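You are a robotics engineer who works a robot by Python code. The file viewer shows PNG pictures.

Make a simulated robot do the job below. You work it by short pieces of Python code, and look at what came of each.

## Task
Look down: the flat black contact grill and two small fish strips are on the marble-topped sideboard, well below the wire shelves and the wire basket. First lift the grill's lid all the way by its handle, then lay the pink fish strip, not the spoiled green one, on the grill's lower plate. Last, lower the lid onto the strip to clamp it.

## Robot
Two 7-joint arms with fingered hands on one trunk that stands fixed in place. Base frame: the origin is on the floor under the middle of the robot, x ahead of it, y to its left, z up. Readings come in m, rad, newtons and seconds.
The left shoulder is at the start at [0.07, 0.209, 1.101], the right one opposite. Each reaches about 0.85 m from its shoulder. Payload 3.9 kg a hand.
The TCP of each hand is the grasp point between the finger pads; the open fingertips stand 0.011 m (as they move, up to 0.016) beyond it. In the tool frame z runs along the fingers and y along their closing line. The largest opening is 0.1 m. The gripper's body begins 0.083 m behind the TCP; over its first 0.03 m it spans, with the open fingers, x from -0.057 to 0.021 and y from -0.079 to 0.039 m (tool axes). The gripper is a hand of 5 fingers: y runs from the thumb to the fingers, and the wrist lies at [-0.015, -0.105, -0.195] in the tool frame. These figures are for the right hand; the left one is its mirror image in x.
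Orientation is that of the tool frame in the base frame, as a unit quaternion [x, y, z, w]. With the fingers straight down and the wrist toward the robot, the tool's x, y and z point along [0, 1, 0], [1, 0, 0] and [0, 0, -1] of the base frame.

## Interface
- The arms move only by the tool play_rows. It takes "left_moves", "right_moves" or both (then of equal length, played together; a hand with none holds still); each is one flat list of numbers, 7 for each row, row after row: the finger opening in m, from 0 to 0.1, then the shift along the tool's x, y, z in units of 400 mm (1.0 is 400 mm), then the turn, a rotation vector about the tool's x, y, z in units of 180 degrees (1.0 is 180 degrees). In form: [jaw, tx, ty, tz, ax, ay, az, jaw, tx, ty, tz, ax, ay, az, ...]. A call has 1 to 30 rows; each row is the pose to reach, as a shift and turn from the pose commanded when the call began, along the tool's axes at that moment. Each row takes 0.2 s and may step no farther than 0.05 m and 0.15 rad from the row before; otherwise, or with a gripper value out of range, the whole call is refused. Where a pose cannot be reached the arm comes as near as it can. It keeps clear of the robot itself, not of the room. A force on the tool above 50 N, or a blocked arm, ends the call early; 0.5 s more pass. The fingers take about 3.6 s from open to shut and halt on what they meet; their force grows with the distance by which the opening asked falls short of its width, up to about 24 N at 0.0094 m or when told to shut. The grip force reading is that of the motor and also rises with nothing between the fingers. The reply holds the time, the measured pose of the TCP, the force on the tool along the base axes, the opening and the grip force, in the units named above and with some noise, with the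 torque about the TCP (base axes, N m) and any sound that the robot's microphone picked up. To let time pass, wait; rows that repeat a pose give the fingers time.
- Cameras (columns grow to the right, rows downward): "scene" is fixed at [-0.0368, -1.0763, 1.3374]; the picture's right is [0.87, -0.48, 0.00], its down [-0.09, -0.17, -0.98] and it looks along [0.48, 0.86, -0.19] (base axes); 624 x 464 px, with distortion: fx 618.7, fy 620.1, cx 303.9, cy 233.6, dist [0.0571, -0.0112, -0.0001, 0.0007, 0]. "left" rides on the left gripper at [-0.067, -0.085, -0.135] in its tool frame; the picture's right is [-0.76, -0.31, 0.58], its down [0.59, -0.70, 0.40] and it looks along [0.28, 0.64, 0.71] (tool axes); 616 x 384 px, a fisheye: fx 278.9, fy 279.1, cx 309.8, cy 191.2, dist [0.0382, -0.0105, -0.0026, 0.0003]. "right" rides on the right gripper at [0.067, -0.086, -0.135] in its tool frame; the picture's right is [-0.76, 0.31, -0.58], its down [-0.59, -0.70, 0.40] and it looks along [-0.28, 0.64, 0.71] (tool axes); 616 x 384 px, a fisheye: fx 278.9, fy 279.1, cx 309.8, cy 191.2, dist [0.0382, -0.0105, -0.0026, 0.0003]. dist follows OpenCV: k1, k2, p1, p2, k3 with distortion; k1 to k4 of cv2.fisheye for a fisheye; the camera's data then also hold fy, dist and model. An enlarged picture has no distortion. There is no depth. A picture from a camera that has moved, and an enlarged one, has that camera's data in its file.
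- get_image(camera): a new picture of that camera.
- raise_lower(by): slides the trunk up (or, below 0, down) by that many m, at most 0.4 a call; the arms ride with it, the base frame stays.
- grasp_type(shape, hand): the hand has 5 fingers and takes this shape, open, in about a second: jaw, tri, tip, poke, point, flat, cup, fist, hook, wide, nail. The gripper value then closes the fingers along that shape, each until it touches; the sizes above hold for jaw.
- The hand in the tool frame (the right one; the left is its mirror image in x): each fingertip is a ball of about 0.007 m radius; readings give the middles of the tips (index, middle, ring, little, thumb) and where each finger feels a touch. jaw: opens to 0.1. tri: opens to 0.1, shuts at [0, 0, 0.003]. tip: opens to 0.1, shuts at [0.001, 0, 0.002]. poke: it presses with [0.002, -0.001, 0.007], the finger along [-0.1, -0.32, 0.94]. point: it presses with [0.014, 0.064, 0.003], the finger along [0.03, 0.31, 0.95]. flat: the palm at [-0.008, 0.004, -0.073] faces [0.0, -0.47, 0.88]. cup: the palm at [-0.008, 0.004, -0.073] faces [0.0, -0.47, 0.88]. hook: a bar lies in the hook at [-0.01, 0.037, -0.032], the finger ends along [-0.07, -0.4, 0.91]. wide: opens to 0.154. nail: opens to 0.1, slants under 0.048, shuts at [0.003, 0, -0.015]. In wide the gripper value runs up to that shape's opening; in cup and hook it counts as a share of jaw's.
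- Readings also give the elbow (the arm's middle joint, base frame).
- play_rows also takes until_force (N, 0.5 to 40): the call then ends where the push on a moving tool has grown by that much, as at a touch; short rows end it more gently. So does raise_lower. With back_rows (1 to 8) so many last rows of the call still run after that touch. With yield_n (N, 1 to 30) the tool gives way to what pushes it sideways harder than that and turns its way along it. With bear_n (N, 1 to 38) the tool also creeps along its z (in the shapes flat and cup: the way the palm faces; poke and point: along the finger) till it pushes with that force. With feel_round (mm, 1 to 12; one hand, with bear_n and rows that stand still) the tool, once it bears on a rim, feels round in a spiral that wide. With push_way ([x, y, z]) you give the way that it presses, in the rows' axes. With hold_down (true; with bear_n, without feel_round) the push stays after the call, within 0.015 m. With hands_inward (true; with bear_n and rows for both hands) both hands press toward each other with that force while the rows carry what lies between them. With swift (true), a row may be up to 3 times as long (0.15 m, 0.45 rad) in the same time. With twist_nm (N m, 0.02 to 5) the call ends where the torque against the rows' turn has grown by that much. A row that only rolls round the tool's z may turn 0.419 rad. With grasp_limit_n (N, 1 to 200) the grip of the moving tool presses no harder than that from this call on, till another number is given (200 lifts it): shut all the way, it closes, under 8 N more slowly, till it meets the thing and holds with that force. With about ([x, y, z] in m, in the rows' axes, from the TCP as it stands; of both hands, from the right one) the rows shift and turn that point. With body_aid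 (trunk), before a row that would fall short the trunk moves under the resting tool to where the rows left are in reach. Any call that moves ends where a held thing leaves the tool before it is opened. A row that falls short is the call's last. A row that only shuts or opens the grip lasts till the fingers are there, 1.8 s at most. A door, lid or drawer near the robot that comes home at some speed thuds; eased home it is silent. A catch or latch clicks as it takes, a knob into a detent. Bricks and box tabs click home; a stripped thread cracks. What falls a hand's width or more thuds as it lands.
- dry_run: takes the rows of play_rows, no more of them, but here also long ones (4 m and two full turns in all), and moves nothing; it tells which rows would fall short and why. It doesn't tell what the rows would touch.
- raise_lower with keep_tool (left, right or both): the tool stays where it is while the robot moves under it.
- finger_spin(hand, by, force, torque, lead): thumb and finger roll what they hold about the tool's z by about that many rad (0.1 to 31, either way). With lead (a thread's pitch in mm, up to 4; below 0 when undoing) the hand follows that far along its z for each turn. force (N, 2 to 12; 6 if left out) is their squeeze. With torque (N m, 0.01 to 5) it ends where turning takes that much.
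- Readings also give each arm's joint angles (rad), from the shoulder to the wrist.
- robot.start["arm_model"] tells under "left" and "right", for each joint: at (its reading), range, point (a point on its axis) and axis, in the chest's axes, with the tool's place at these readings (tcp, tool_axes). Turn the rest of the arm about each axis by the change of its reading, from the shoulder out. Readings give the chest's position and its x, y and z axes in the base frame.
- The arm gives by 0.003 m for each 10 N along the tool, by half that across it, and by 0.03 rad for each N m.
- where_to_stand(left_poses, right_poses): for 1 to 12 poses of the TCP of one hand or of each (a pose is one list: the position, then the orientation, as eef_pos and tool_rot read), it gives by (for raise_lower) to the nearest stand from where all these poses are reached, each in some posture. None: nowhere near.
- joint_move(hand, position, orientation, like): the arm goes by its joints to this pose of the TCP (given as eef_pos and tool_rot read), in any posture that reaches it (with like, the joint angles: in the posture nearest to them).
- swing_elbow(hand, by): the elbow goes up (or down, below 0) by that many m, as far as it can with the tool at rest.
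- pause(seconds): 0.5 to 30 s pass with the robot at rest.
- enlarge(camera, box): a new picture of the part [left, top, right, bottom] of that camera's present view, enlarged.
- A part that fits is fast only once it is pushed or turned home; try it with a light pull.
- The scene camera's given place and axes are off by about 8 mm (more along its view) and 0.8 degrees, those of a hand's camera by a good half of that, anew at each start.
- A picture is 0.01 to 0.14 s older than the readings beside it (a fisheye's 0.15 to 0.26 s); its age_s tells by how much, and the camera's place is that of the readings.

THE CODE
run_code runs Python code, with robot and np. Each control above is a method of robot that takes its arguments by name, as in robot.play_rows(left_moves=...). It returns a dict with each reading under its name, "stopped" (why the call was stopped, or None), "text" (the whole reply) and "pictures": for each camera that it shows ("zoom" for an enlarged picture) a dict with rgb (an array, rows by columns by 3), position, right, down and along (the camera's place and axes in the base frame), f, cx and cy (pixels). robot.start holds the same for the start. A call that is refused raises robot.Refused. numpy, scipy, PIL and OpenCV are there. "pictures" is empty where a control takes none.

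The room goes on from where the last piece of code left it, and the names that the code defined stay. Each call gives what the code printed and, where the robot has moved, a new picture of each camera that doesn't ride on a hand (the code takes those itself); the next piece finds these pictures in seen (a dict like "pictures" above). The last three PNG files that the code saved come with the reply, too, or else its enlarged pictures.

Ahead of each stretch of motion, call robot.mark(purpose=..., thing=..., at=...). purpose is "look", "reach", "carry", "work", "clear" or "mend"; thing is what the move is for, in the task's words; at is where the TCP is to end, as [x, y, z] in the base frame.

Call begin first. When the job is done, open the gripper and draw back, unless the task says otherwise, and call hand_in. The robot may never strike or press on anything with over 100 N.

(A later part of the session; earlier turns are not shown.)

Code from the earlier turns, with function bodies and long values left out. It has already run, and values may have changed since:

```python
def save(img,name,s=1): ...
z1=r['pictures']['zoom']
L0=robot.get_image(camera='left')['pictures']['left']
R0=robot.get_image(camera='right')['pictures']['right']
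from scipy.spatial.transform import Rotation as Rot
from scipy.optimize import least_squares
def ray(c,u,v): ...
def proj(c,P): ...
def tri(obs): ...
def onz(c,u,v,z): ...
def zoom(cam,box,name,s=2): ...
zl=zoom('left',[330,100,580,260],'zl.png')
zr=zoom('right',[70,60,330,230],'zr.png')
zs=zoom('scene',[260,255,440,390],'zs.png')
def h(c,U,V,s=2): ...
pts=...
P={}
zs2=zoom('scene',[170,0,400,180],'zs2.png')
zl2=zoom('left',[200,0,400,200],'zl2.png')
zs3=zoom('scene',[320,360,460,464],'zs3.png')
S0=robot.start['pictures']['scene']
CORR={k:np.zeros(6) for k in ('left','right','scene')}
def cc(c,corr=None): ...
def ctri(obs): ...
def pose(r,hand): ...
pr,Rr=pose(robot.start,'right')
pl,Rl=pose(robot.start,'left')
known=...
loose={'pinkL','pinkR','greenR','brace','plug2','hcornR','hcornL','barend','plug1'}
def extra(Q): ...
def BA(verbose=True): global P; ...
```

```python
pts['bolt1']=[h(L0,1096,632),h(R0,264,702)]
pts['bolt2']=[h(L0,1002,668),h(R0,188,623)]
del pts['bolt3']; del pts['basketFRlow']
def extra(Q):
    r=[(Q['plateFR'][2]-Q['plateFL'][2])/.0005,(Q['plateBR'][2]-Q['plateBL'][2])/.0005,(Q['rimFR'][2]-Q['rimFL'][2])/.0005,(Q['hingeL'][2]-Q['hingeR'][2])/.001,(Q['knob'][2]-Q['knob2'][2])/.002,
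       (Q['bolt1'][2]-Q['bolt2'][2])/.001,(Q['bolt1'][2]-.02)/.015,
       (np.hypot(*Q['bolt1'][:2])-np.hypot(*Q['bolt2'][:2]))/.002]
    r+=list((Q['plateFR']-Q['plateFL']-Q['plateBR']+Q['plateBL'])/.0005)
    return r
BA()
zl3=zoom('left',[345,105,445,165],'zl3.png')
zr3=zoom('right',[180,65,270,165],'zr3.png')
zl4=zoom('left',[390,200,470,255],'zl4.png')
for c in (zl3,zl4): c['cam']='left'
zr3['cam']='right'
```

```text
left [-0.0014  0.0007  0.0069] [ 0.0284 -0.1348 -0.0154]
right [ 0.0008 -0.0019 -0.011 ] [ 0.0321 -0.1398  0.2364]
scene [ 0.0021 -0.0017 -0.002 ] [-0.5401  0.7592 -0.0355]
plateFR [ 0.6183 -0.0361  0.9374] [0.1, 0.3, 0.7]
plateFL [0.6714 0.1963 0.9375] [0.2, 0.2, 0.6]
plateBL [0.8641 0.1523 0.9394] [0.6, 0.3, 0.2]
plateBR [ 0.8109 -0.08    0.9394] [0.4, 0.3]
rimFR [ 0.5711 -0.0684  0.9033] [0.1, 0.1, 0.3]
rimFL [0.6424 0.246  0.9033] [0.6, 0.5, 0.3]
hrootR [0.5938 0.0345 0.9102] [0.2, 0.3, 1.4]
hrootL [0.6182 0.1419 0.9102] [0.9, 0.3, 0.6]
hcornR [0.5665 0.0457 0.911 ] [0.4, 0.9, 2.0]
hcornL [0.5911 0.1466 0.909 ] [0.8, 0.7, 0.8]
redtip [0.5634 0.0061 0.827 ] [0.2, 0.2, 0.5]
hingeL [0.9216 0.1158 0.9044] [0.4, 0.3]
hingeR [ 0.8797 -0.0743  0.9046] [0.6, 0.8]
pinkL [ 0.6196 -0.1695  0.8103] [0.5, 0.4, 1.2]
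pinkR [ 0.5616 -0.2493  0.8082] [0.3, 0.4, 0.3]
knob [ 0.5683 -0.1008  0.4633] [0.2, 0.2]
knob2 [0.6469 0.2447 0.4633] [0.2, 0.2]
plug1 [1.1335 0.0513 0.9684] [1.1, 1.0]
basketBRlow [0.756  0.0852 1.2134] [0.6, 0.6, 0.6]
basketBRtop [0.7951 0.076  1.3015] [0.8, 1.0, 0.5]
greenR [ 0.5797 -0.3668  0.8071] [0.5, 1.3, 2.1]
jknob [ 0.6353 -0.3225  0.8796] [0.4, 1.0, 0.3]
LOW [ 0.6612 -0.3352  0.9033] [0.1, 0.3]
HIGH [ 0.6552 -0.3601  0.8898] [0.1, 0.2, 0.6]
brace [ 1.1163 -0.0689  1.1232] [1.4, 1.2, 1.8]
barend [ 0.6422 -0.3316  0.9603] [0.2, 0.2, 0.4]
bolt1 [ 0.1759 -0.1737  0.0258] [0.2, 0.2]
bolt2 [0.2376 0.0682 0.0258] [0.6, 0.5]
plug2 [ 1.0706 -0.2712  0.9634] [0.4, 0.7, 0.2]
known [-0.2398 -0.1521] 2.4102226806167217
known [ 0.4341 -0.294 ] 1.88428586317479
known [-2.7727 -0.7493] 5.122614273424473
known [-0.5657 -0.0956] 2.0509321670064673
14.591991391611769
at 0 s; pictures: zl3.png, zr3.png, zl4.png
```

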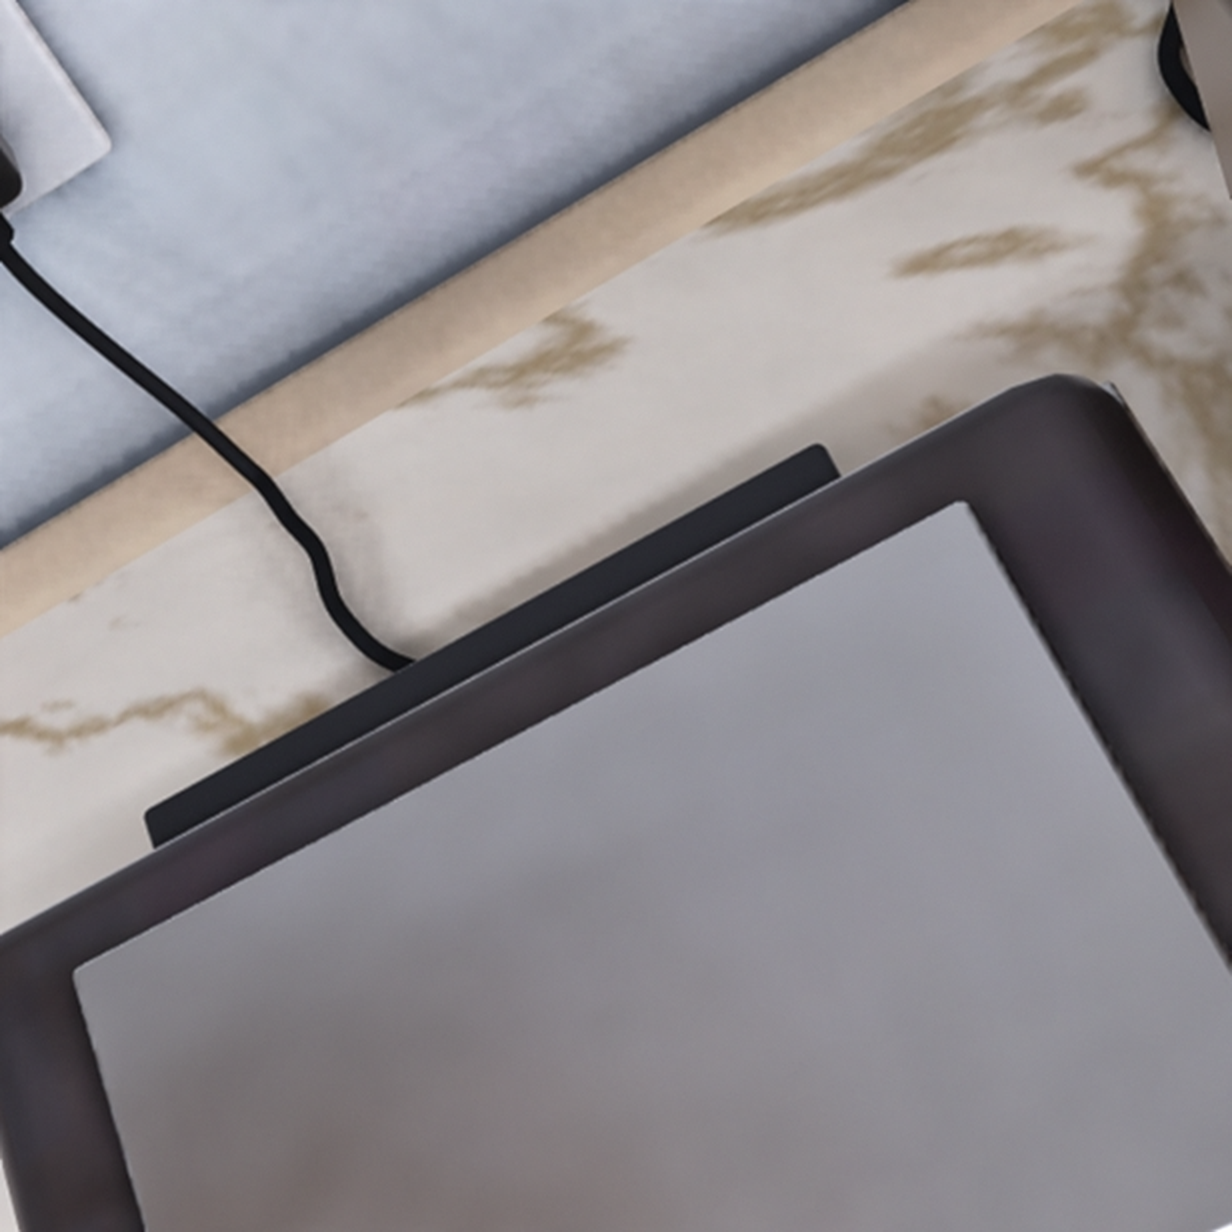

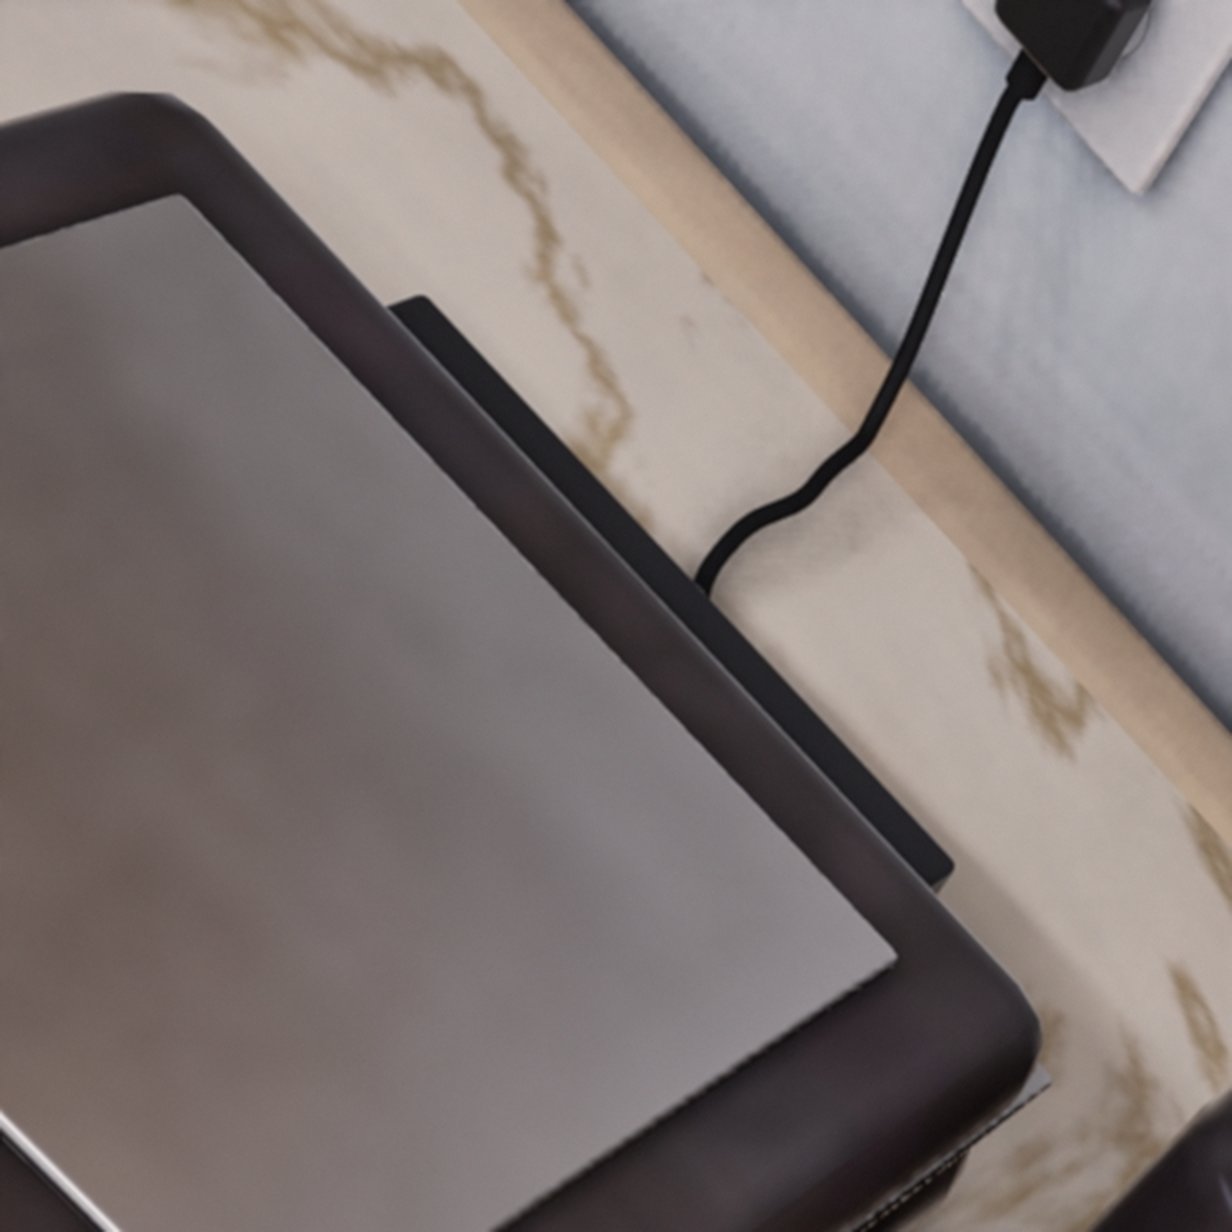

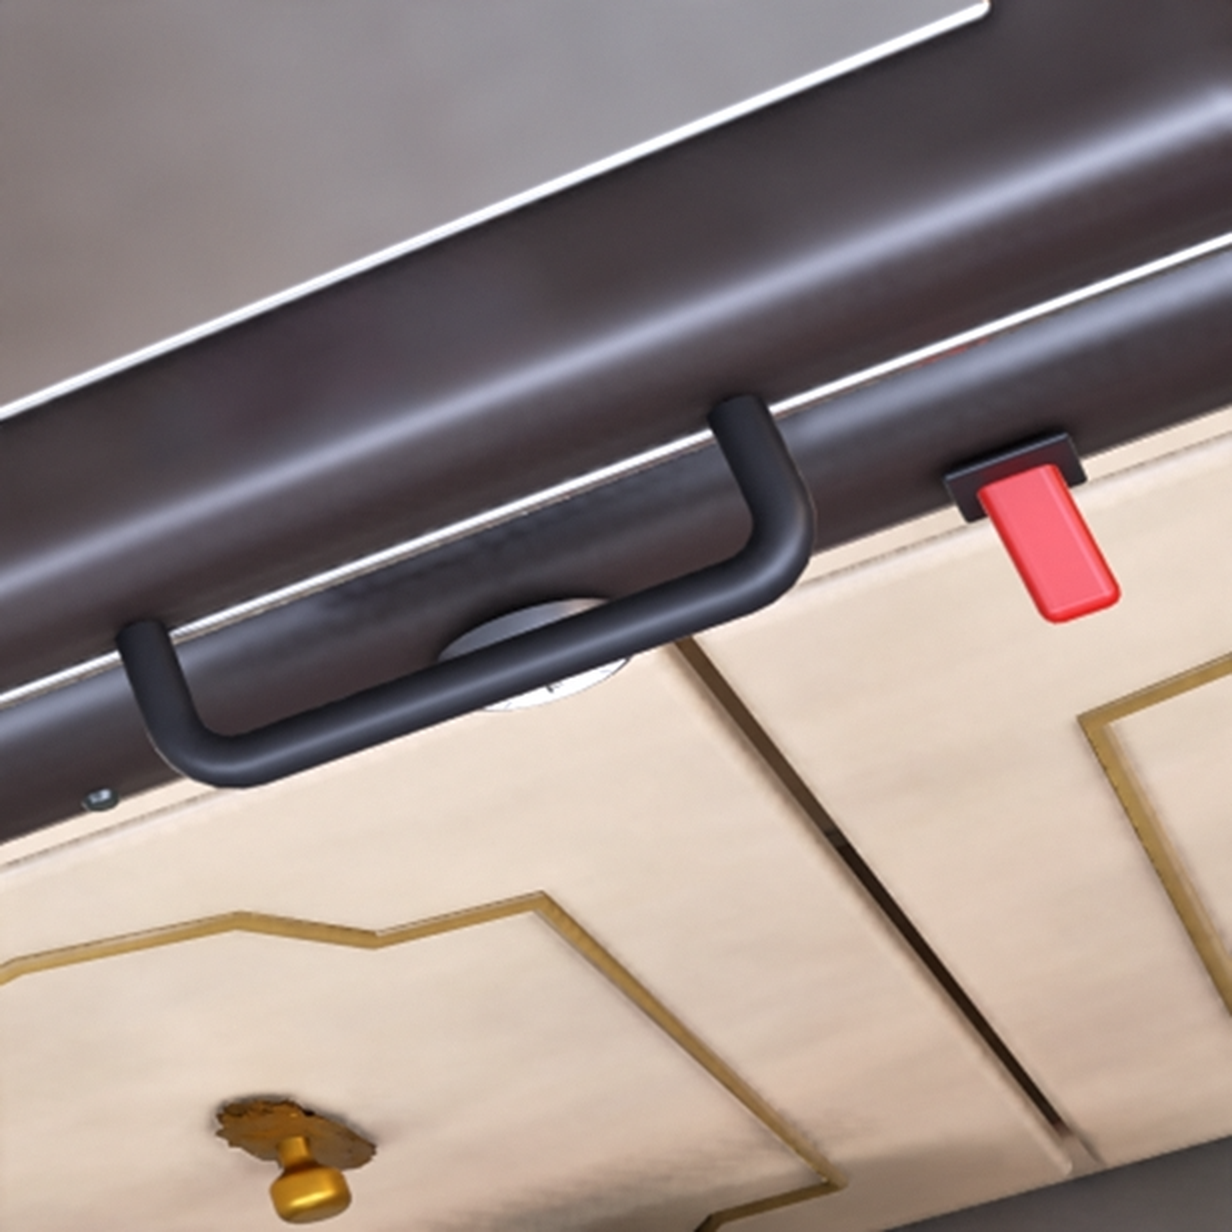

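```python
lv=P['rimFL']-P['rimFR'];lv[2]=0;lv/=np.linalg.norm(lv);fv=np.array([lv[1],-lv[0],0]);G=np.c_[fv,lv,[0,0,1]]
g=lambda p:np.array(p)@G
b=lambda q:np.array(q)@G.T
print(fv,np.degrees(np.arctan2(fv[1],fv[0])))
for k in P: print(k,g(P[k]))
def cz(c,U,V,z,s=2):
    o=h(c,U,V,s);return onz(cc(c),o[1],o[2],z)
def cl(c,U,V,l,s=2):
    o=h(c,U,V,s);o,d=ray(cc(c),o[1],o[2]);return o+d*(l-o@lv)/(d@lv)
print('bar edges',[g(cz(zl4,U,V,.91)) for U,V in [(300,712),(320,764),(680,578),(700,632),(142,635),(738,410),(812,520),(750,520)]])
print('rim back',g(cz(zr3,1050,1082,.9045)),'hinge',g(ctri([h(zl3,145,812),h(zr3,424,294)])[0]),g(ctri([h(zl3,822,443),h(zr3,955,866)])[0]))
lb=g(P['basketBRlow'])[1]
print('basket right face',[g(cl(zl2,U,V,lb)) for U,V in [(778,1042),(538,718),(810,770),(655,531)]])
print([g(cl(zs2,U,V,lb)) for U,V in [(567,652),(615,678),(972,838),(1060,635),(700,462)]])
fB=g(cl(zs2,567,652,lb))
o,d=ray(cc(zs2),*h(zs2,417,635)[1:]);print('left front low',g(o+d*(fB[0]-o@fv)/(d@fv)))
AM=robot.start['arm_model']
def fk(hand,q,cz_=1.1023):
    m=AM[hand];R=np.eye(3);t=np.zeros(3);ps=[]
    for i in range(7):
        a=np.array(m['axis'][i]);a=a/np.linalg.norm(a);p=np.array(m['point'][i])
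        ps.append(R@p+t)
        Ri=Rot.from_rotvec(a*(q[i]-m['at'][i])).as_matrix()
        t=t+R@(p-Ri@p);R=R@Ri
    c=np.array([0,0,cz_])
    return R@np.array(m['tcp'])+t+c,R@np.array(m['tool_axes']).T,np.array(ps)+c
for hand in ('left','right'):
    print(fk(hand,robot.start[hand+'_joint angles']))
    print(fk(hand,[np.pi/2,0,0,0.035,0,0,0]))
```

```text
[ 0.9753 -0.2209  0.    ] -12.761423181754958
plateFR [0.611  0.1014 0.9374]
plateFL [0.6115 0.3398 0.9375]
plateBL [0.8091 0.3394 0.9394]
plateBR [0.8086 0.1011 0.9394]
rimFR [0.5721 0.0594 0.9033]
rimFL [0.5721 0.3819 0.9033]
hrootR [0.5715 0.1648 0.9102]
hrootL [0.5716 0.2749 0.9102]
hcornR [0.5424 0.1697 0.911 ]
hcornL [0.5441 0.2735 0.909 ]
redtip [0.5481 0.1304 0.827 ]
hingeL [0.8733 0.3165 0.9044]
hingeR [0.8744 0.1218 0.9046]
pinkL [ 0.6417 -0.0285  0.8103]
pinkR [ 0.6027 -0.1191  0.8082]
knob [0.5766 0.0272 0.4633]
knob2 [0.5769 0.3815 0.4633]
plug1 [1.0941 0.3004 0.9684]
basketBRlow [0.7185 0.2501 1.2134]
basketBRtop [0.7587 0.2497 1.3015]
greenR [ 0.6464 -0.2297  0.8071]
jknob [ 0.6908 -0.1742  0.8796]
LOW [ 0.7189 -0.1808  0.9033]
HIGH [ 0.7186 -0.2065  0.8898]
brace [1.104  0.1794 1.1232]
barend [ 0.6996 -0.1815  0.9603]
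bolt1 [ 0.2099 -0.1306  0.0258]
bolt2 [0.2167 0.119  0.0258]
plug2 [ 1.1041 -0.028   0.9634]
bar edges [array([0.5466, 0.2532, 0.91  ]), array([0.5363, 0.2532, 0.91  ]), array([0.5463, 0.1848, 0.91  ]), array([0.5361, 0.1854, 0.91  ]), array([0.571 , 0.2755, 0.91  ]), array([0.5713, 0.1646, 0.91  ]), array([0.5481, 0.1616, 0.91  ]), array([0.5518, 0.1705, 0.91  ])]
rim back [0.8477 0.0593 0.9045] hinge [0.8804 0.3195 0.9005] [0.8797 0.1209 0.9007]
basket right face [array([0.5359, 0.2501, 1.2932]), array([0.5762, 0.2501, 1.3822]), array([0.7184, 0.2501, 1.213 ]), array([0.7608, 0.2501, 1.3009])]
[array([0.5363, 0.2501, 1.2952]), array([0.557 , 0.2501, 1.2843]), array([0.7191, 0.2501, 1.2134]), array([0.7586, 0.2501, 1.3011]), array([0.5941, 0.2501, 1.3732])]
left front low [0.5363 0.5595 1.2938]
(array([0.4133, 0.1285, 1.4159]), array([[-0.0005,  1.    ,  0.0008],
       [ 1.    ,  0.0005, -0.0003],
       [-0.0003,  0.0008, -1.    ]]), array([[0.07  , 0.1395, 1.1023],
       [0.07  , 0.2087, 1.1023],
       [0.0842, 0.244 , 1.1799],
       [0.1326, 0.3023, 1.3691],
       [0.187 , 0.2664, 1.46  ],
       [0.308 , 0.1436, 1.6109],
       [0.3411, 0.1436, 1.567 ]]))
(array([0.9136, 0.1938, 1.0496]), array([[-0.0001,  0.6293,  0.7772],
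       [ 1.    ,  0.0001,  0.    ],
       [-0.0001,  0.7772, -0.6293]]), array([[0.07  , 0.1395, 1.1023],
       [0.07  , 0.2087, 1.1023],
       [0.1564, 0.2087, 1.1023],
       [0.3581, 0.2088, 1.0727],
       [0.4669, 0.2088, 1.0985],
       [0.6959, 0.2088, 1.0906],
       [0.7508, 0.2088, 1.0887]]))
(array([ 0.4018, -0.1602,  1.3533]), array([[-0.0006,  1.    ,  0.0003],
       [ 1.    ,  0.0006,  0.0001],
       [ 0.0001,  0.0003, -1.    ]]), array([[ 0.07  , -0.1395,  1.1023],
       [ 0.07  , -0.2087,  1.1023],
       [ 0.0819, -0.2643,  1.1674],
       [ 0.1245, -0.373 ,  1.3346],
       [ 0.1815, -0.3238,  1.4173],
       [ 0.2965, -0.1752,  1.5483],
       [ 0.3296, -0.1753,  1.5043]]))
(array([ 0.9137, -0.1936,  1.0496]), array([[-0.    ,  0.6293,  0.7772],
       [ 1.    , -0.    ,  0.0001],
       [ 0.0001,  0.7772, -0.6293]]), array([[ 0.07  , -0.1395,  1.1023],
       [ 0.07  , -0.2087,  1.1023],
       [ 0.1564, -0.2087,  1.1023],
       [ 0.3582, -0.2088,  1.0727],
       [ 0.467 , -0.2087,  1.0985],
       [ 0.6959, -0.2087,  1.0905],
       [ 0.7509, -0.2086,  1.0886]]))
at 0 s; pictures: none, as the robot has not moved
```

```python
from scipy.spatial.transform import Slerp
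RG=Rot.from_matrix(G)
def ori(alpha,psi):
    # grill frame: z along f pitched down by alpha, x to the left, then yawed about tool y (wrist to the right)
    a=np.radians(alpha)
    M=np.c_[[0,1,0],[np.sin(a),0,np.cos(a)],[np.cos(a),0,-np.sin(a)]]
    return RG*Rot.from_matrix(M)*Rot.from_euler('y',psi,degrees=True)
CMD={'right':(np.array([0.403,-0.1607,1.3519]),Rot.from_quat(robot.start['right_tool_rot']))}
def rows(path,hand='right',start=None):
    p0,R0_=start or CMD[hand];out=[]
    for p,R,j in path:
        out+=[float(j)]+list(R0_.inv().apply(p-p0)/.4)+list((R0_.inv()*R).as_rotvec()/np.pi)
    return [float(v) for v in out]
def steps(path,hand='right'):
    p0,R0_=CMD[hand];o=[]
    for p,R,j in path:
        o.append((np.linalg.norm(p-p0),(R0_.inv()*R).magnitude()));p0,R0_=p,R
    return np.array(o).max(0)
BAR=np.array([0.5413,0.200,0.910]);HINGE=np.array([0.858,0.200,0.893])
def barat(th,H=None):
    H=HINGE if H is None else H
    return H+Rot.from_euler('y',th,degrees=True).apply(BAR-H)
DEPTH=0.009;PSI=20
def hp(th,alpha,back=0,psi=None):
    R=ori(alpha,PSI if psi is None else psi);return b(barat(th))+R.apply([0,0,DEPTH-back]),R
print(barat(90),g(ori(15,20).apply([-0.015,-0.105,-0.195])))
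def bez(ps,t):
    ps=[np.array(p,float) for p in ps]
    while len(ps)>1: ps=[(1-t)*a+t*c for a,c in zip(ps[:-1],ps[1:])]
    return ps[0]
def ease(t,k=.7): return (1-k)*t+k*(3*t*t-2*t**3)
def curve(ps,Ra,Rb,j0,j1,n,k=.7):
    sl=Slerp([0,1],Rot.concatenate([Ra,Rb]))
    return [(bez(ps,ease(i/n,k)),sl(min(1,ease(i/n,k))),j0+(j1-j0)*min(1,i/n*1.15)) for i in range(1,n+1)]
pp,Rp=hp(0,15,back=0.06)
p0,R0c=CMD['right']
app=curve([p0,p0+[0.04,0.06,-0.2],pp-Rp.apply([0,0,0.06])+[0,0,.03],pp],R0c,Rp,.1,.04,10)
arc=[(*hp(th,15+th/90*20),0.0) for th in [0,10,20,30,40,50,60,70,75,80,83,86,88,90,95]]
print(robot.dry_run(right_moves=rows(app+arc))['text'])
```

```text
[0.875  0.2    1.2097] [-0.1992 -0.0808 -0.0553]
right hand would fall short: row 5, 6, 11, 22, 23, 24, 25 (row 5: joint 4 at its end (1 is at the shoulder); short by 0.027 m and 0.07 rad; no clear posture reaches the last pose from here; with body_aid the robot looks for a place from which the rows are in reach)
right fingertips at the last pose, as now bent (base frame): [[0.962, -0.004, 1.247], [0.967, -0.02, 1.243], [0.965, -0.037, 1.242], [0.947, -0.055, 1.247], [0.9, 0.005, 1.153]]
at 0 s; pictures: scene
```

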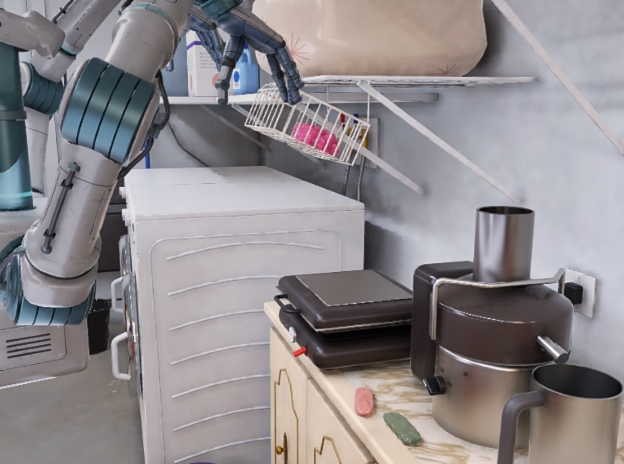

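```python
W=np.array([-0.015,-0.105,-0.195]);SH=np.array([0.07,-0.2087,1.1023])
def dry(path,hand='right'):
    t=robot.dry_run(**{hand+'_moves':rows(path,hand)})['text'];print(t.split('\n')[0])
for p,R,j in app+arc: print((p+R.apply(W)),round(np.linalg.norm(p+R.apply(W)-SH),3))
print(np.linalg.norm(fk('right',[0,0,0,2.51,0,0,0])[2][5]-SH))
for al in (10,15,25,35):
    pp,Rp=hp(0,al,back=0.06)
    app=curve([p0,p0+[0.10,0.12,-0.12],pp-Rp.apply([0,0,0.02])+[0,0,.08],pp],R0c,Rp,.1,.04,12)
    dry(app+[(*hp(th,al+th/90*(30-al)),0.0) for th in [0,5,10,20,30,40,50,60,70,75,80]])
```

```text
[ 0.2911 -0.168   1.5097] 0.465
[ 0.2807 -0.1516  1.4465] 0.408
[ 0.2691 -0.126   1.3632] 0.338
[ 0.2595 -0.0927  1.2671] 0.277
[ 0.2549 -0.0559  1.1672] 0.249
[ 0.2577 -0.0212  1.073 ] 0.267
[0.2679 0.0062 0.9923] 0.312
[0.2832 0.0236 0.9304] 0.359
[0.2994 0.0317 0.8889] 0.395
[0.311  0.0339 0.8671] 0.415
[0.3686 0.0419 0.8525] 0.463
[0.3741 0.0406 0.9147] 0.436
[0.3891 0.0373 0.9748] 0.423
[0.413  0.0318 1.0311] 0.425
[0.4451 0.0246 1.0823] 0.442
[0.4843 0.0157 1.1269] 0.472
[0.5295 0.0055 1.1639] 0.511
[ 0.5792 -0.0058  1.1922] 0.555
[ 0.6053 -0.0117  1.203 ] 0.579
[ 0.632  -0.0177  1.2114] 0.603
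[ 0.6481 -0.0214  1.2153] 0.618
[ 0.6644 -0.0251  1.2183] 0.633
[ 0.6753 -0.0275  1.2199] 0.643
[ 0.6861 -0.03    1.221 ] 0.652
[ 0.7132 -0.0362  1.2222] 0.677
0.2547215504260201
right hand would fall short: row 12, 13, 14 (row 12: joint 5, 7 at its end (1 is at the shoulder); short by 0.012 m and 0.07 rad; another posture of the arm reaches the last pose; with body_aid the robot looks for a place from which the rows are in reach)
right hand would fall short: row 13 (row 13: joint 5, 7 at its end (1 is at the shoulder); short by 0.061 m and 0.017 rad; another posture of the arm reaches the last pose; with body_aid the robot looks for a place from which the rows are in reach)
every row is in reach
every row is in reach
at 0 s; pictures: scene
```

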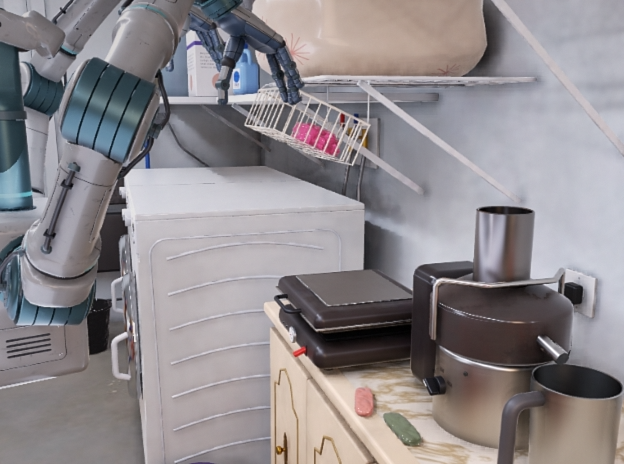

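```python
LIM=np.array(AM['right']['range'])
def swivel(ps):
    S,E,Wr=ps[1],ps[3],ps[5];u=(Wr-S)/np.linalg.norm(Wr-S);e=E-S;e-=u*(e@u)
    d=np.array([0,0,-1.]);d-=u*(d@u);d/=np.linalg.norm(d);o=np.cross(d,u)
    return np.degrees(np.arctan2(e@o,e@d))
def ik(p,R,q0,sw=None,cz_=1.1023,hand='right',lim=False):
    def res(q):
        t,M,ps=fk(hand,q,cz_)
        r=list((t-p)*100)+list(Rot.from_matrix(M@R.as_matrix().T).as_rotvec()*20)+list((q-q0)*.01)
        if sw is not None: r.append((swivel(ps)-sw)*.02)
        return r
    s=least_squares(res,np.clip(q0,LIM[:,0]+1e-3,LIM[:,1]-1e-3) if lim else q0,bounds=(LIM[:,0],LIM[:,1]) if lim else (-np.inf,np.inf))
    t,M,ps=fk(hand,s.x,cz_)
    return s.x,np.linalg.norm(t-p),ps
q0=np.array(robot.start['right_joint angles']);print(swivel(fk('right',q0)[2]))
al=25
pp,Rp=hp(0,al,back=0.06)
app=curve([p0,p0+[0.10,0.12,-0.12],pp-Rp.apply([0,0,0.02])+[0,0,.08],pp],R0c,Rp,.1,.04,12)
arc=[(*hp(th,al+th/90*(30-al)),0.0) for th in [0,10,20,30,40,50,60,70,75,80,83]]
for sw in (30,55,80):
    q=q0.copy();print(sw)
    for i,(p,R,j) in enumerate(app+arc):
        q,e,ps=ik(p,R,q,sw)
        if i%3==2 or i>11: print(i,q.round(2),round(e,4),ps[3].round(2))
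zr5=zoom('right',[180,300,400,384],'zr5.png',1);zr5['cam']='right'
print(cz(R0,403,701,0),cz(L0,1152,500,0))
```

```text
114.98960786825558
30
2 [ 1.85  0.56  2.39  1.85 -0.38 -3.14  2.58] 0.0004 [ 0.31 -0.35  1.19]
5 [ 0.88  0.01  2.52  2.27 -1.18 -3.73  2.73] 0.0 [ 0.31 -0.19  0.94]
8 [ 0.44  0.25  2.14  2.21 -1.24 -4.74  3.78] 0.0 [ 0.21 -0.26  0.85]
11 [ 0.35  0.31  2.04  2.   -1.59 -4.97  4.29] 0.0 [ 0.18 -0.27  0.84]
12 [ 0.4   0.22  2.1   1.78 -1.57 -5.11  4.44] 0.0 [ 0.19 -0.25  0.84]
13 [ 0.45  0.2   2.16  1.87 -1.42 -5.1   4.26] 0.0 [ 0.21 -0.24  0.85]
14 [ 0.53  0.16  2.23  1.9  -1.27 -5.1   4.1 ] 0.0 [ 0.23 -0.23  0.86]
15 [ 0.63  0.11  2.31  1.87 -1.12 -5.11  3.98] 0.0 [ 0.26 -0.22  0.88]
16 [ 0.75  0.06  2.39  1.78 -0.98 -5.13  3.89] 0.0 [ 0.28 -0.21  0.91]
17 [ 0.88  0.02  2.46  1.64 -0.85 -5.19  3.86] 0.0 [ 0.31 -0.2   0.94]
18 [ 1.02 -0.01  2.52  1.44 -0.74 -5.29  3.86] 0.0 [ 0.33 -0.19  0.97]
19 [ 1.18 -0.05  2.56  1.17 -0.66 -5.44  3.91] 0.0 [ 0.34 -0.18  1.01]
20 [ 1.26 -0.08  2.57  1.   -0.63 -5.53  3.97] 0.0 [ 0.35 -0.17  1.04]
21 [ 1.37 -0.12  2.59  0.78 -0.62 -5.66  4.05] 0.0 [ 0.35 -0.16  1.07]
22 [ 1.46 -0.15  2.6   0.59 -0.65 -5.76  4.15] 0.0 [ 0.35 -0.15  1.1 ]
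55
2 [ 1.86  0.57  2.38  1.85 -0.38 -3.14  2.58] 0.0001 [ 0.31 -0.35  1.19]
5 [ 1.16  0.33  2.34  2.27 -0.77 -3.77  3.15] 0.0 [ 0.33 -0.28  1.01]
8 [ 0.84  0.43  1.86  2.21 -1.17 -4.44  3.93] 0.0 [ 0.28 -0.3   0.93]
11 [ 0.75  0.42  1.69  2.   -1.51 -4.58  4.3 ] 0.0 [ 0.26 -0.3   0.9 ]
12 [ 0.75  0.35  1.75  1.78 -1.46 -4.76  4.46] 0.0 [ 0.26 -0.28  0.9 ]
13 [ 0.8   0.36  1.83  1.87 -1.33 -4.76  4.34] 0.0 [ 0.28 -0.28  0.91]
14 [ 0.87  0.34  1.92  1.9  -1.19 -4.79  4.23] 0.0 [ 0.29 -0.28  0.93]
15 [ 0.95  0.32  2.01  1.87 -1.04 -4.84  4.16] 0.0 [ 0.31 -0.27  0.95]
16 [ 1.04  0.29  2.09  1.78 -0.89 -4.92  4.12] 0.0 [ 0.32 -0.27  0.97]
17 [ 1.14  0.25  2.15  1.64 -0.75 -5.02  4.11] 0.0 [ 0.34 -0.26  1.  ]
18 [ 1.24  0.21  2.18  1.44 -0.63 -5.16  4.14] 0.0 [ 0.35 -0.24  1.03]
19 [ 1.35  0.14  2.19  1.17 -0.52 -5.34  4.19] 0.0 [ 0.36 -0.22  1.06]
20 [ 1.42  0.09  2.2   1.   -0.48 -5.45  4.23] 0.0 [ 0.36 -0.21  1.07]
21 [ 1.49  0.01  2.2   0.78 -0.45 -5.59  4.3 ] 0.0 [ 0.36 -0.19  1.1 ]
22 [ 1.55 -0.06  2.2   0.59 -0.45 -5.7   4.36] 0.0 [ 0.36 -0.17  1.11]
80
2 [ 2.02  0.68  2.18  1.85 -0.76 -2.55  2.08] 0.0 [ 0.28 -0.37  1.22]
5 [ 1.53  0.58  2.05  2.27 -1.76 -2.25  2.16] 0.0 [ 0.33 -0.34  1.11]
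8 [ 1.3   0.47  1.51  2.21 -2.76 -2.07  2.4 ] 0.0 [ 0.33 -0.31  1.03]
11 [ 1.17  0.4   1.32  2.   -3.17 -2.06  2.59] 0.0 [ 0.32 -0.29  0.99]
12 [ 1.13  0.35  1.37  1.78 -3.29 -1.85  2.55] 0.0 [ 0.32 -0.28  0.98]
13 [ 1.2   0.38  1.46  1.87 -3.21 -1.82  2.44] 0.0 [ 0.33 -0.29  1.  ]
14 [ 1.27  0.41  1.55  1.9  -3.13 -1.75  2.33] 0.0 [ 0.33 -0.3   1.02]
15 [ 1.33  0.42  1.65  1.87 -3.06 -1.65  2.22] 0.0 [ 0.34 -0.3   1.04]
16 [ 1.4   0.41  1.72  1.78 -3.   -1.52  2.12] 0.0 [ 0.34 -0.3   1.06]
17 [ 1.47  0.38  1.77  1.64 -2.97 -1.37  2.02] 0.0 [ 0.35 -0.29  1.08]
18 [ 1.53  0.33  1.79  1.44 -2.96 -1.2   1.93] 0.0 [ 0.35 -0.27  1.1 ]
19 [ 1.59  0.24  1.8   1.17 -2.98 -0.99  1.85] 0.0 [ 0.36 -0.25  1.11]
20 [ 1.62  0.18  1.79  1.   -3.   -0.87  1.82] 0.0 [ 0.36 -0.23  1.12]
21 [ 1.65  0.08  1.79  0.78 -3.03 -0.72  1.78] 0.0 [ 0.36 -0.2   1.13]
22 [ 1.67 -0.    1.79  0.59 -3.07 -0.6   1.76] 0.0 [ 0.36 -0.18  1.14]
[ 0.349  -0.4799  0.    ] [ 0.3434 -0.4856  0.    ]
at 0 s; pictures: zr5.png
```

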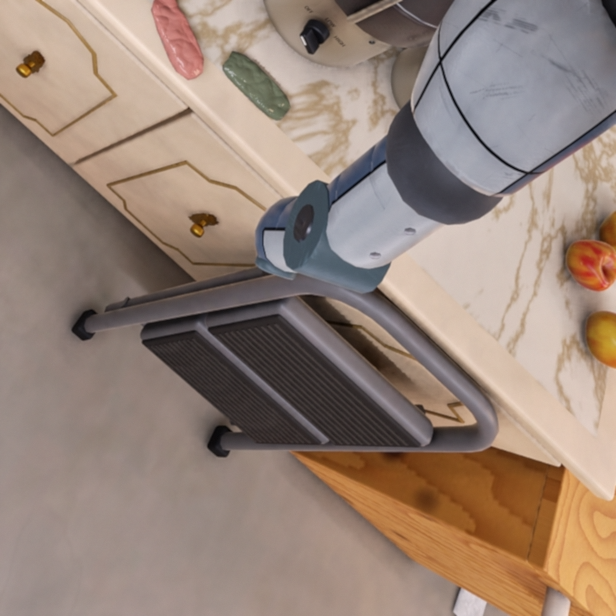

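```python
def show(r,hand='right'):
    print('stopped',r['stopped'])
    print('\n'.join(l for l in r['text'].split('\n') if not l.startswith('left' if hand=='right' else 'right') and not l.startswith('chest axes')))
def play(path,hand='right',quiet=False,**kw):
    global last
    r=getattr(robot,'play_rows')(**{hand+'_moves':rows(path,hand)},**kw);last=r
    pm,Rm=pose(r,hand)
    print('err',g(pm-path[-1][0]),round((Rm.inv()*path[-1][1]).magnitude(),4),'tcp g',g(pm),'F g',g(r[hand+'_ft_force']))
    CMD[hand]=(pm,Rm) if (r['stopped'] or 'yield_n' in kw or 'bear_n' in kw) else path[-1][:2]
    if not quiet: show(r,hand)
    return r
def zoom(cam,box,name=None,s=2):
    z=robot.enlarge(camera=cam,box=[int(v) for v in box])['pictures']['zoom'];z['cam']=cam
    if name: save(z['rgb'],name,s)
    return z
def pic(cam,name=None,s=2):
    z=robot.get_image(camera=cam)['pictures'][cam];z['cam']=cam
    if name: save(z['rgb'],name,s)
    return z
def zat(cam,X,w,name=None,s=2):
    c=pic(cam);u,v=proj(cc(c),X)[0];H_,W_=c['rgb'].shape[:2];hh=w*.74 if cam=='scene' else w
    return zoom(cam,[max(0,u-w),max(0,v-hh),min(W_,u+w),min(H_,v+hh)],name,s)
DEPTH=0.007
al=25
pp,Rp=hp(0,al,back=0.05)
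app=curve([p0,p0+[0.10,0.12,-0.12],pp-Rp.apply([0,0,0.03])+[0,0,.07],pp],R0c,Rp,.1,.032,20)
print(steps(app))
t=robot.dry_run(right_moves=rows(app+[(*hp(th,al+th/90*5),0.0) for th in [0,5,10,20,30,45,60,70,80]]))['text'];print(t)
if t.startswith('every row'):
    robot.mark(purpose='reach',thing="grill lid's handle",at=[float(v) for v in hp(0,al)[0]])
    r=robot.grasp_type(shape='tri',hand='right');print(r['right_fingertips'])
    r=play(app)
    a1=pic('right','a1.png');a2=zat('scene',pp-[.04,0,0],90,'a2.png');a3=zat('left',pp-[.05,0,0],80,'a3.png')
```

```text
[0.0384 0.0782]
every row is in reach
right fingertips at the last pose, as now bent (base frame): [[0.875, 0.015, 1.253], [0.881, -0.001, 1.25], [0.878, -0.018, 1.249], [0.859, -0.036, 1.253], [0.823, 0.022, 1.152]]
[[0.0088, 0.0552, -0.0005], [-0.0096, 0.0568, 0.0038], [-0.0237, -0.0152, -0.0352], [-0.0355, -0.0138, -0.042], [0.0005, -0.0584, 0.0032]]
err [-0.0022  0.0003 -0.001 ] 0.0063 tcp g [0.5025 0.1856 0.9261] F g [0.4435 0.3055 0.5   ]
stopped None
clock: 5.4
right_eef_pos: [0.5311, 0.07, 0.9261]
right_tool_rot: [0.592, 0.591, 0.442, 0.323]
right_ft_force: [0.5, 0.2, 0.5]
right_ft_torque: [-0.05, 0.03, 0.02]
right_gripper_width: 0.0318
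right_gripper_force: 0.0
right_shape: tri
right_fingertips: [[0.009, 0.0231, 0.0037], [-0.0089, 0.0235, 0.0042], [-0.0244, -0.0169, -0.0408], [-0.0333, -0.0156, -0.0487], [-0.0001, -0.0239, 0.0025]]
right_joint angles: [1.513, 0.257, 1.037, 1.976, -2.714, -2.307, 3.002]
right_elbow: [0.3541, -0.2563, 1.0692]
right joints allow a turn about the tool's z of: [0.175, -1.047]
trunk travel left (down, up): [-0.742, 0.098]
chest position: [-0.0002, -0.0014, 1.1024]
at 5 s; pictures: scene, a1.png, a2.png, a3.png
```

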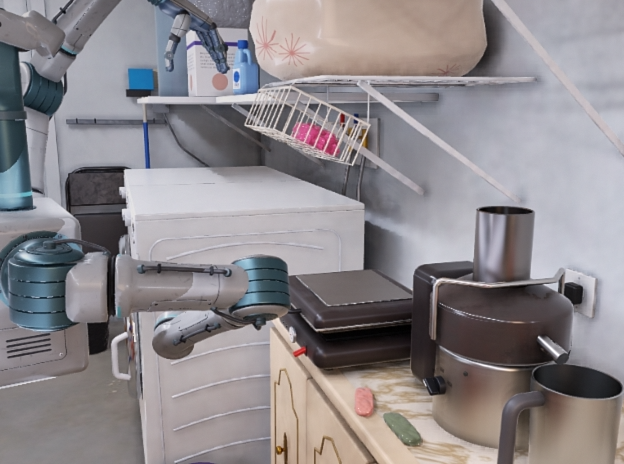

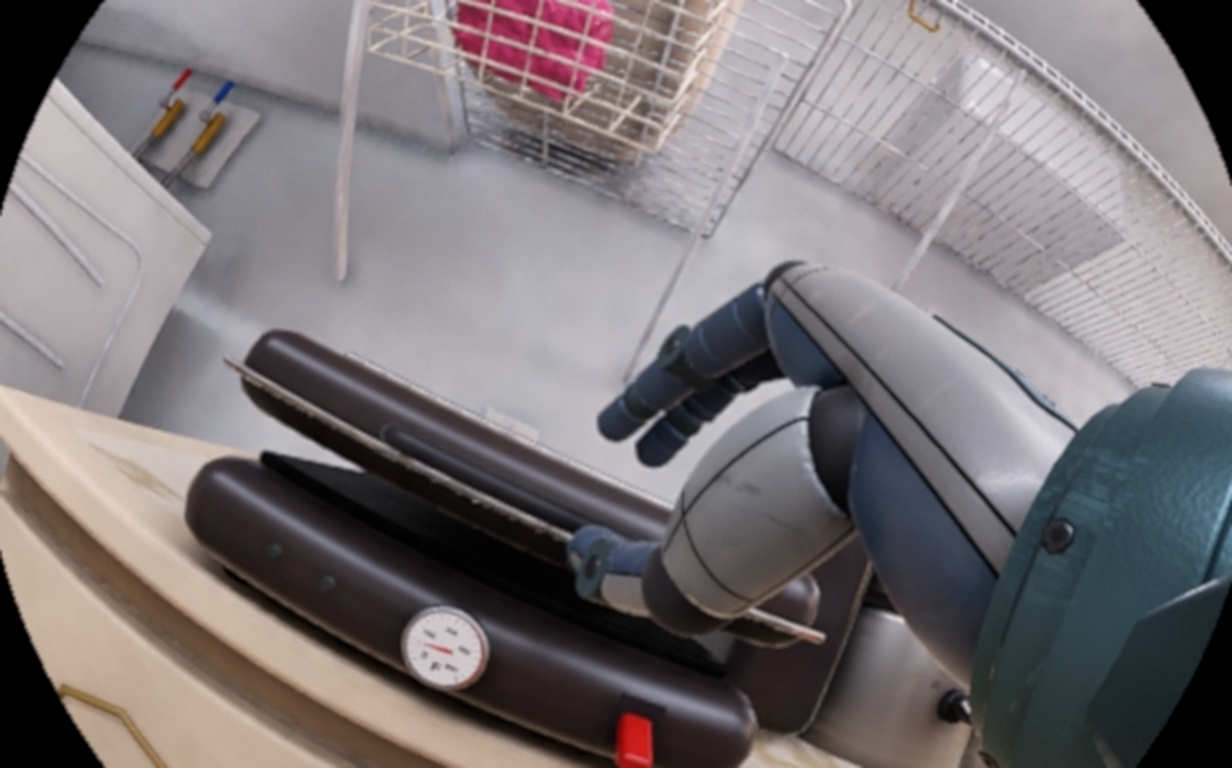

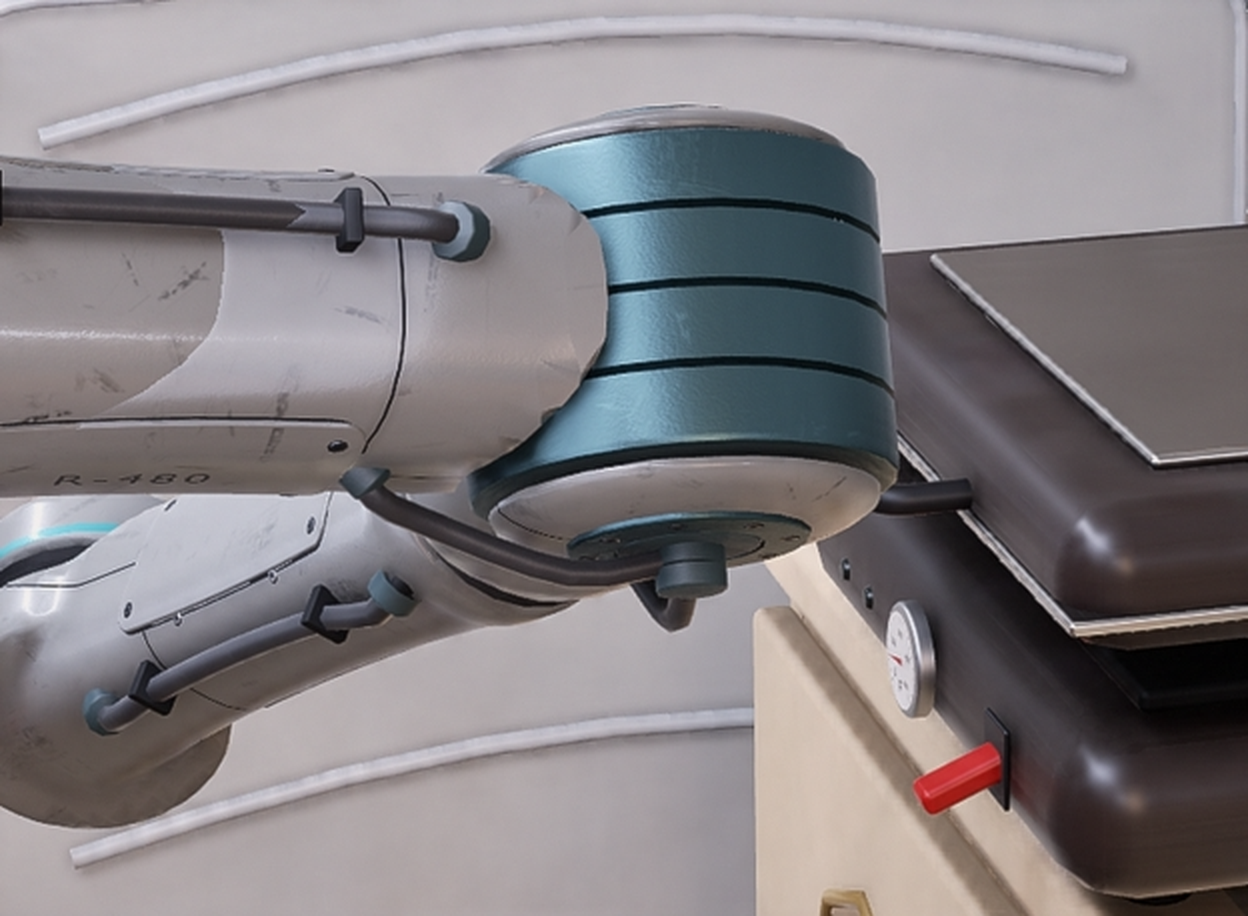

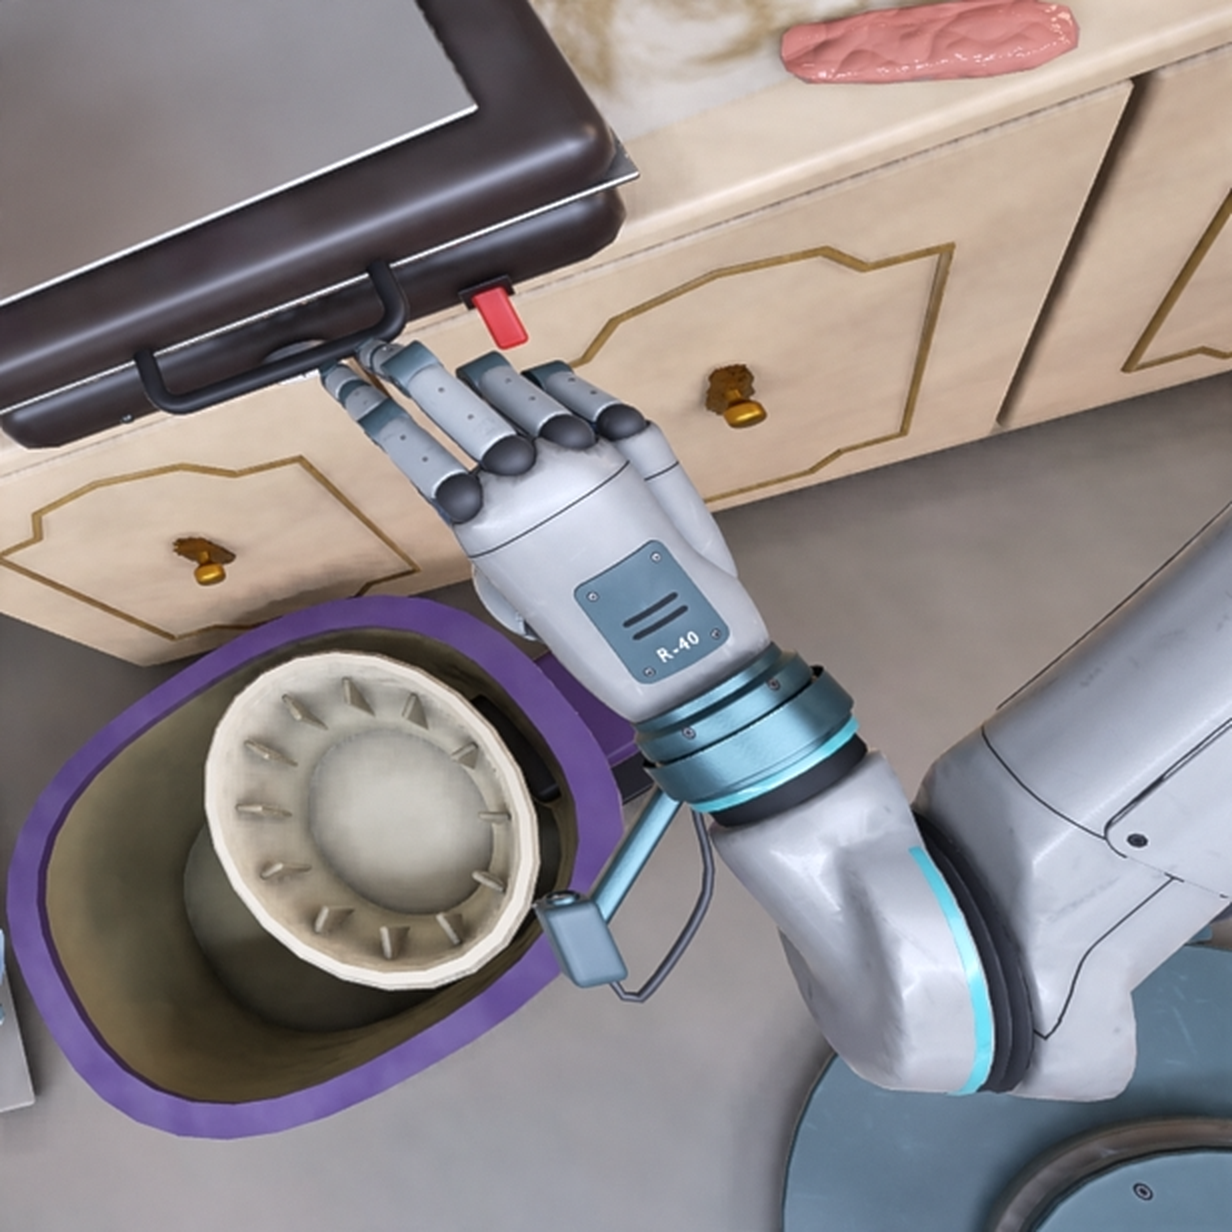

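```python
b1=zoom('right',[100,150,290,310],'b1.png');b2=zoom('right',[290,260,430,384],'b2.png')
for k in ['rimFL','rimFR','hrootL','hcornL','plateFL','redtip']:
    print(k,(proj(cc(b1),P[k])[0]+.5)*2-.5,(proj(cc(b2),P[k])[0]+.5)*2-.5)
print((proj(cc(a1),P['basketBRlow'])[0]+.5)*2-.5)
print('cam',g(a1['position']),g(cc(a1)['position']),[g(cz(a3,U,V,a1['position'][2])) for U,V in [(535,905),(570,985),(635,1000)]])
```

```text
rimFL [197.985  295.1901] [-1482.512   -585.1316]
rimFR [1857.8497 1045.2119] [934.5185 507.021 ]
hrootL [778.2619 512.4945] [-637.5354 -268.7014]
hcornL [735.4781 503.0568] [-699.8355 -282.4442]
plateFL [611.2684 287.9002] [-880.7047 -595.7469]
redtip [1351.4389 1415.9909] [ 197.1028 1046.935 ]
[651.7798 154.9897]
cam [0.333  0.2021 0.9127] [0.3218 0.2025 0.9119] [array([0.3252, 0.2096, 0.9127]), array([0.3005, 0.2094, 0.9127]), array([0.2938, 0.192 , 0.9127])]
at 5 s; pictures: b1.png, b2.png
```

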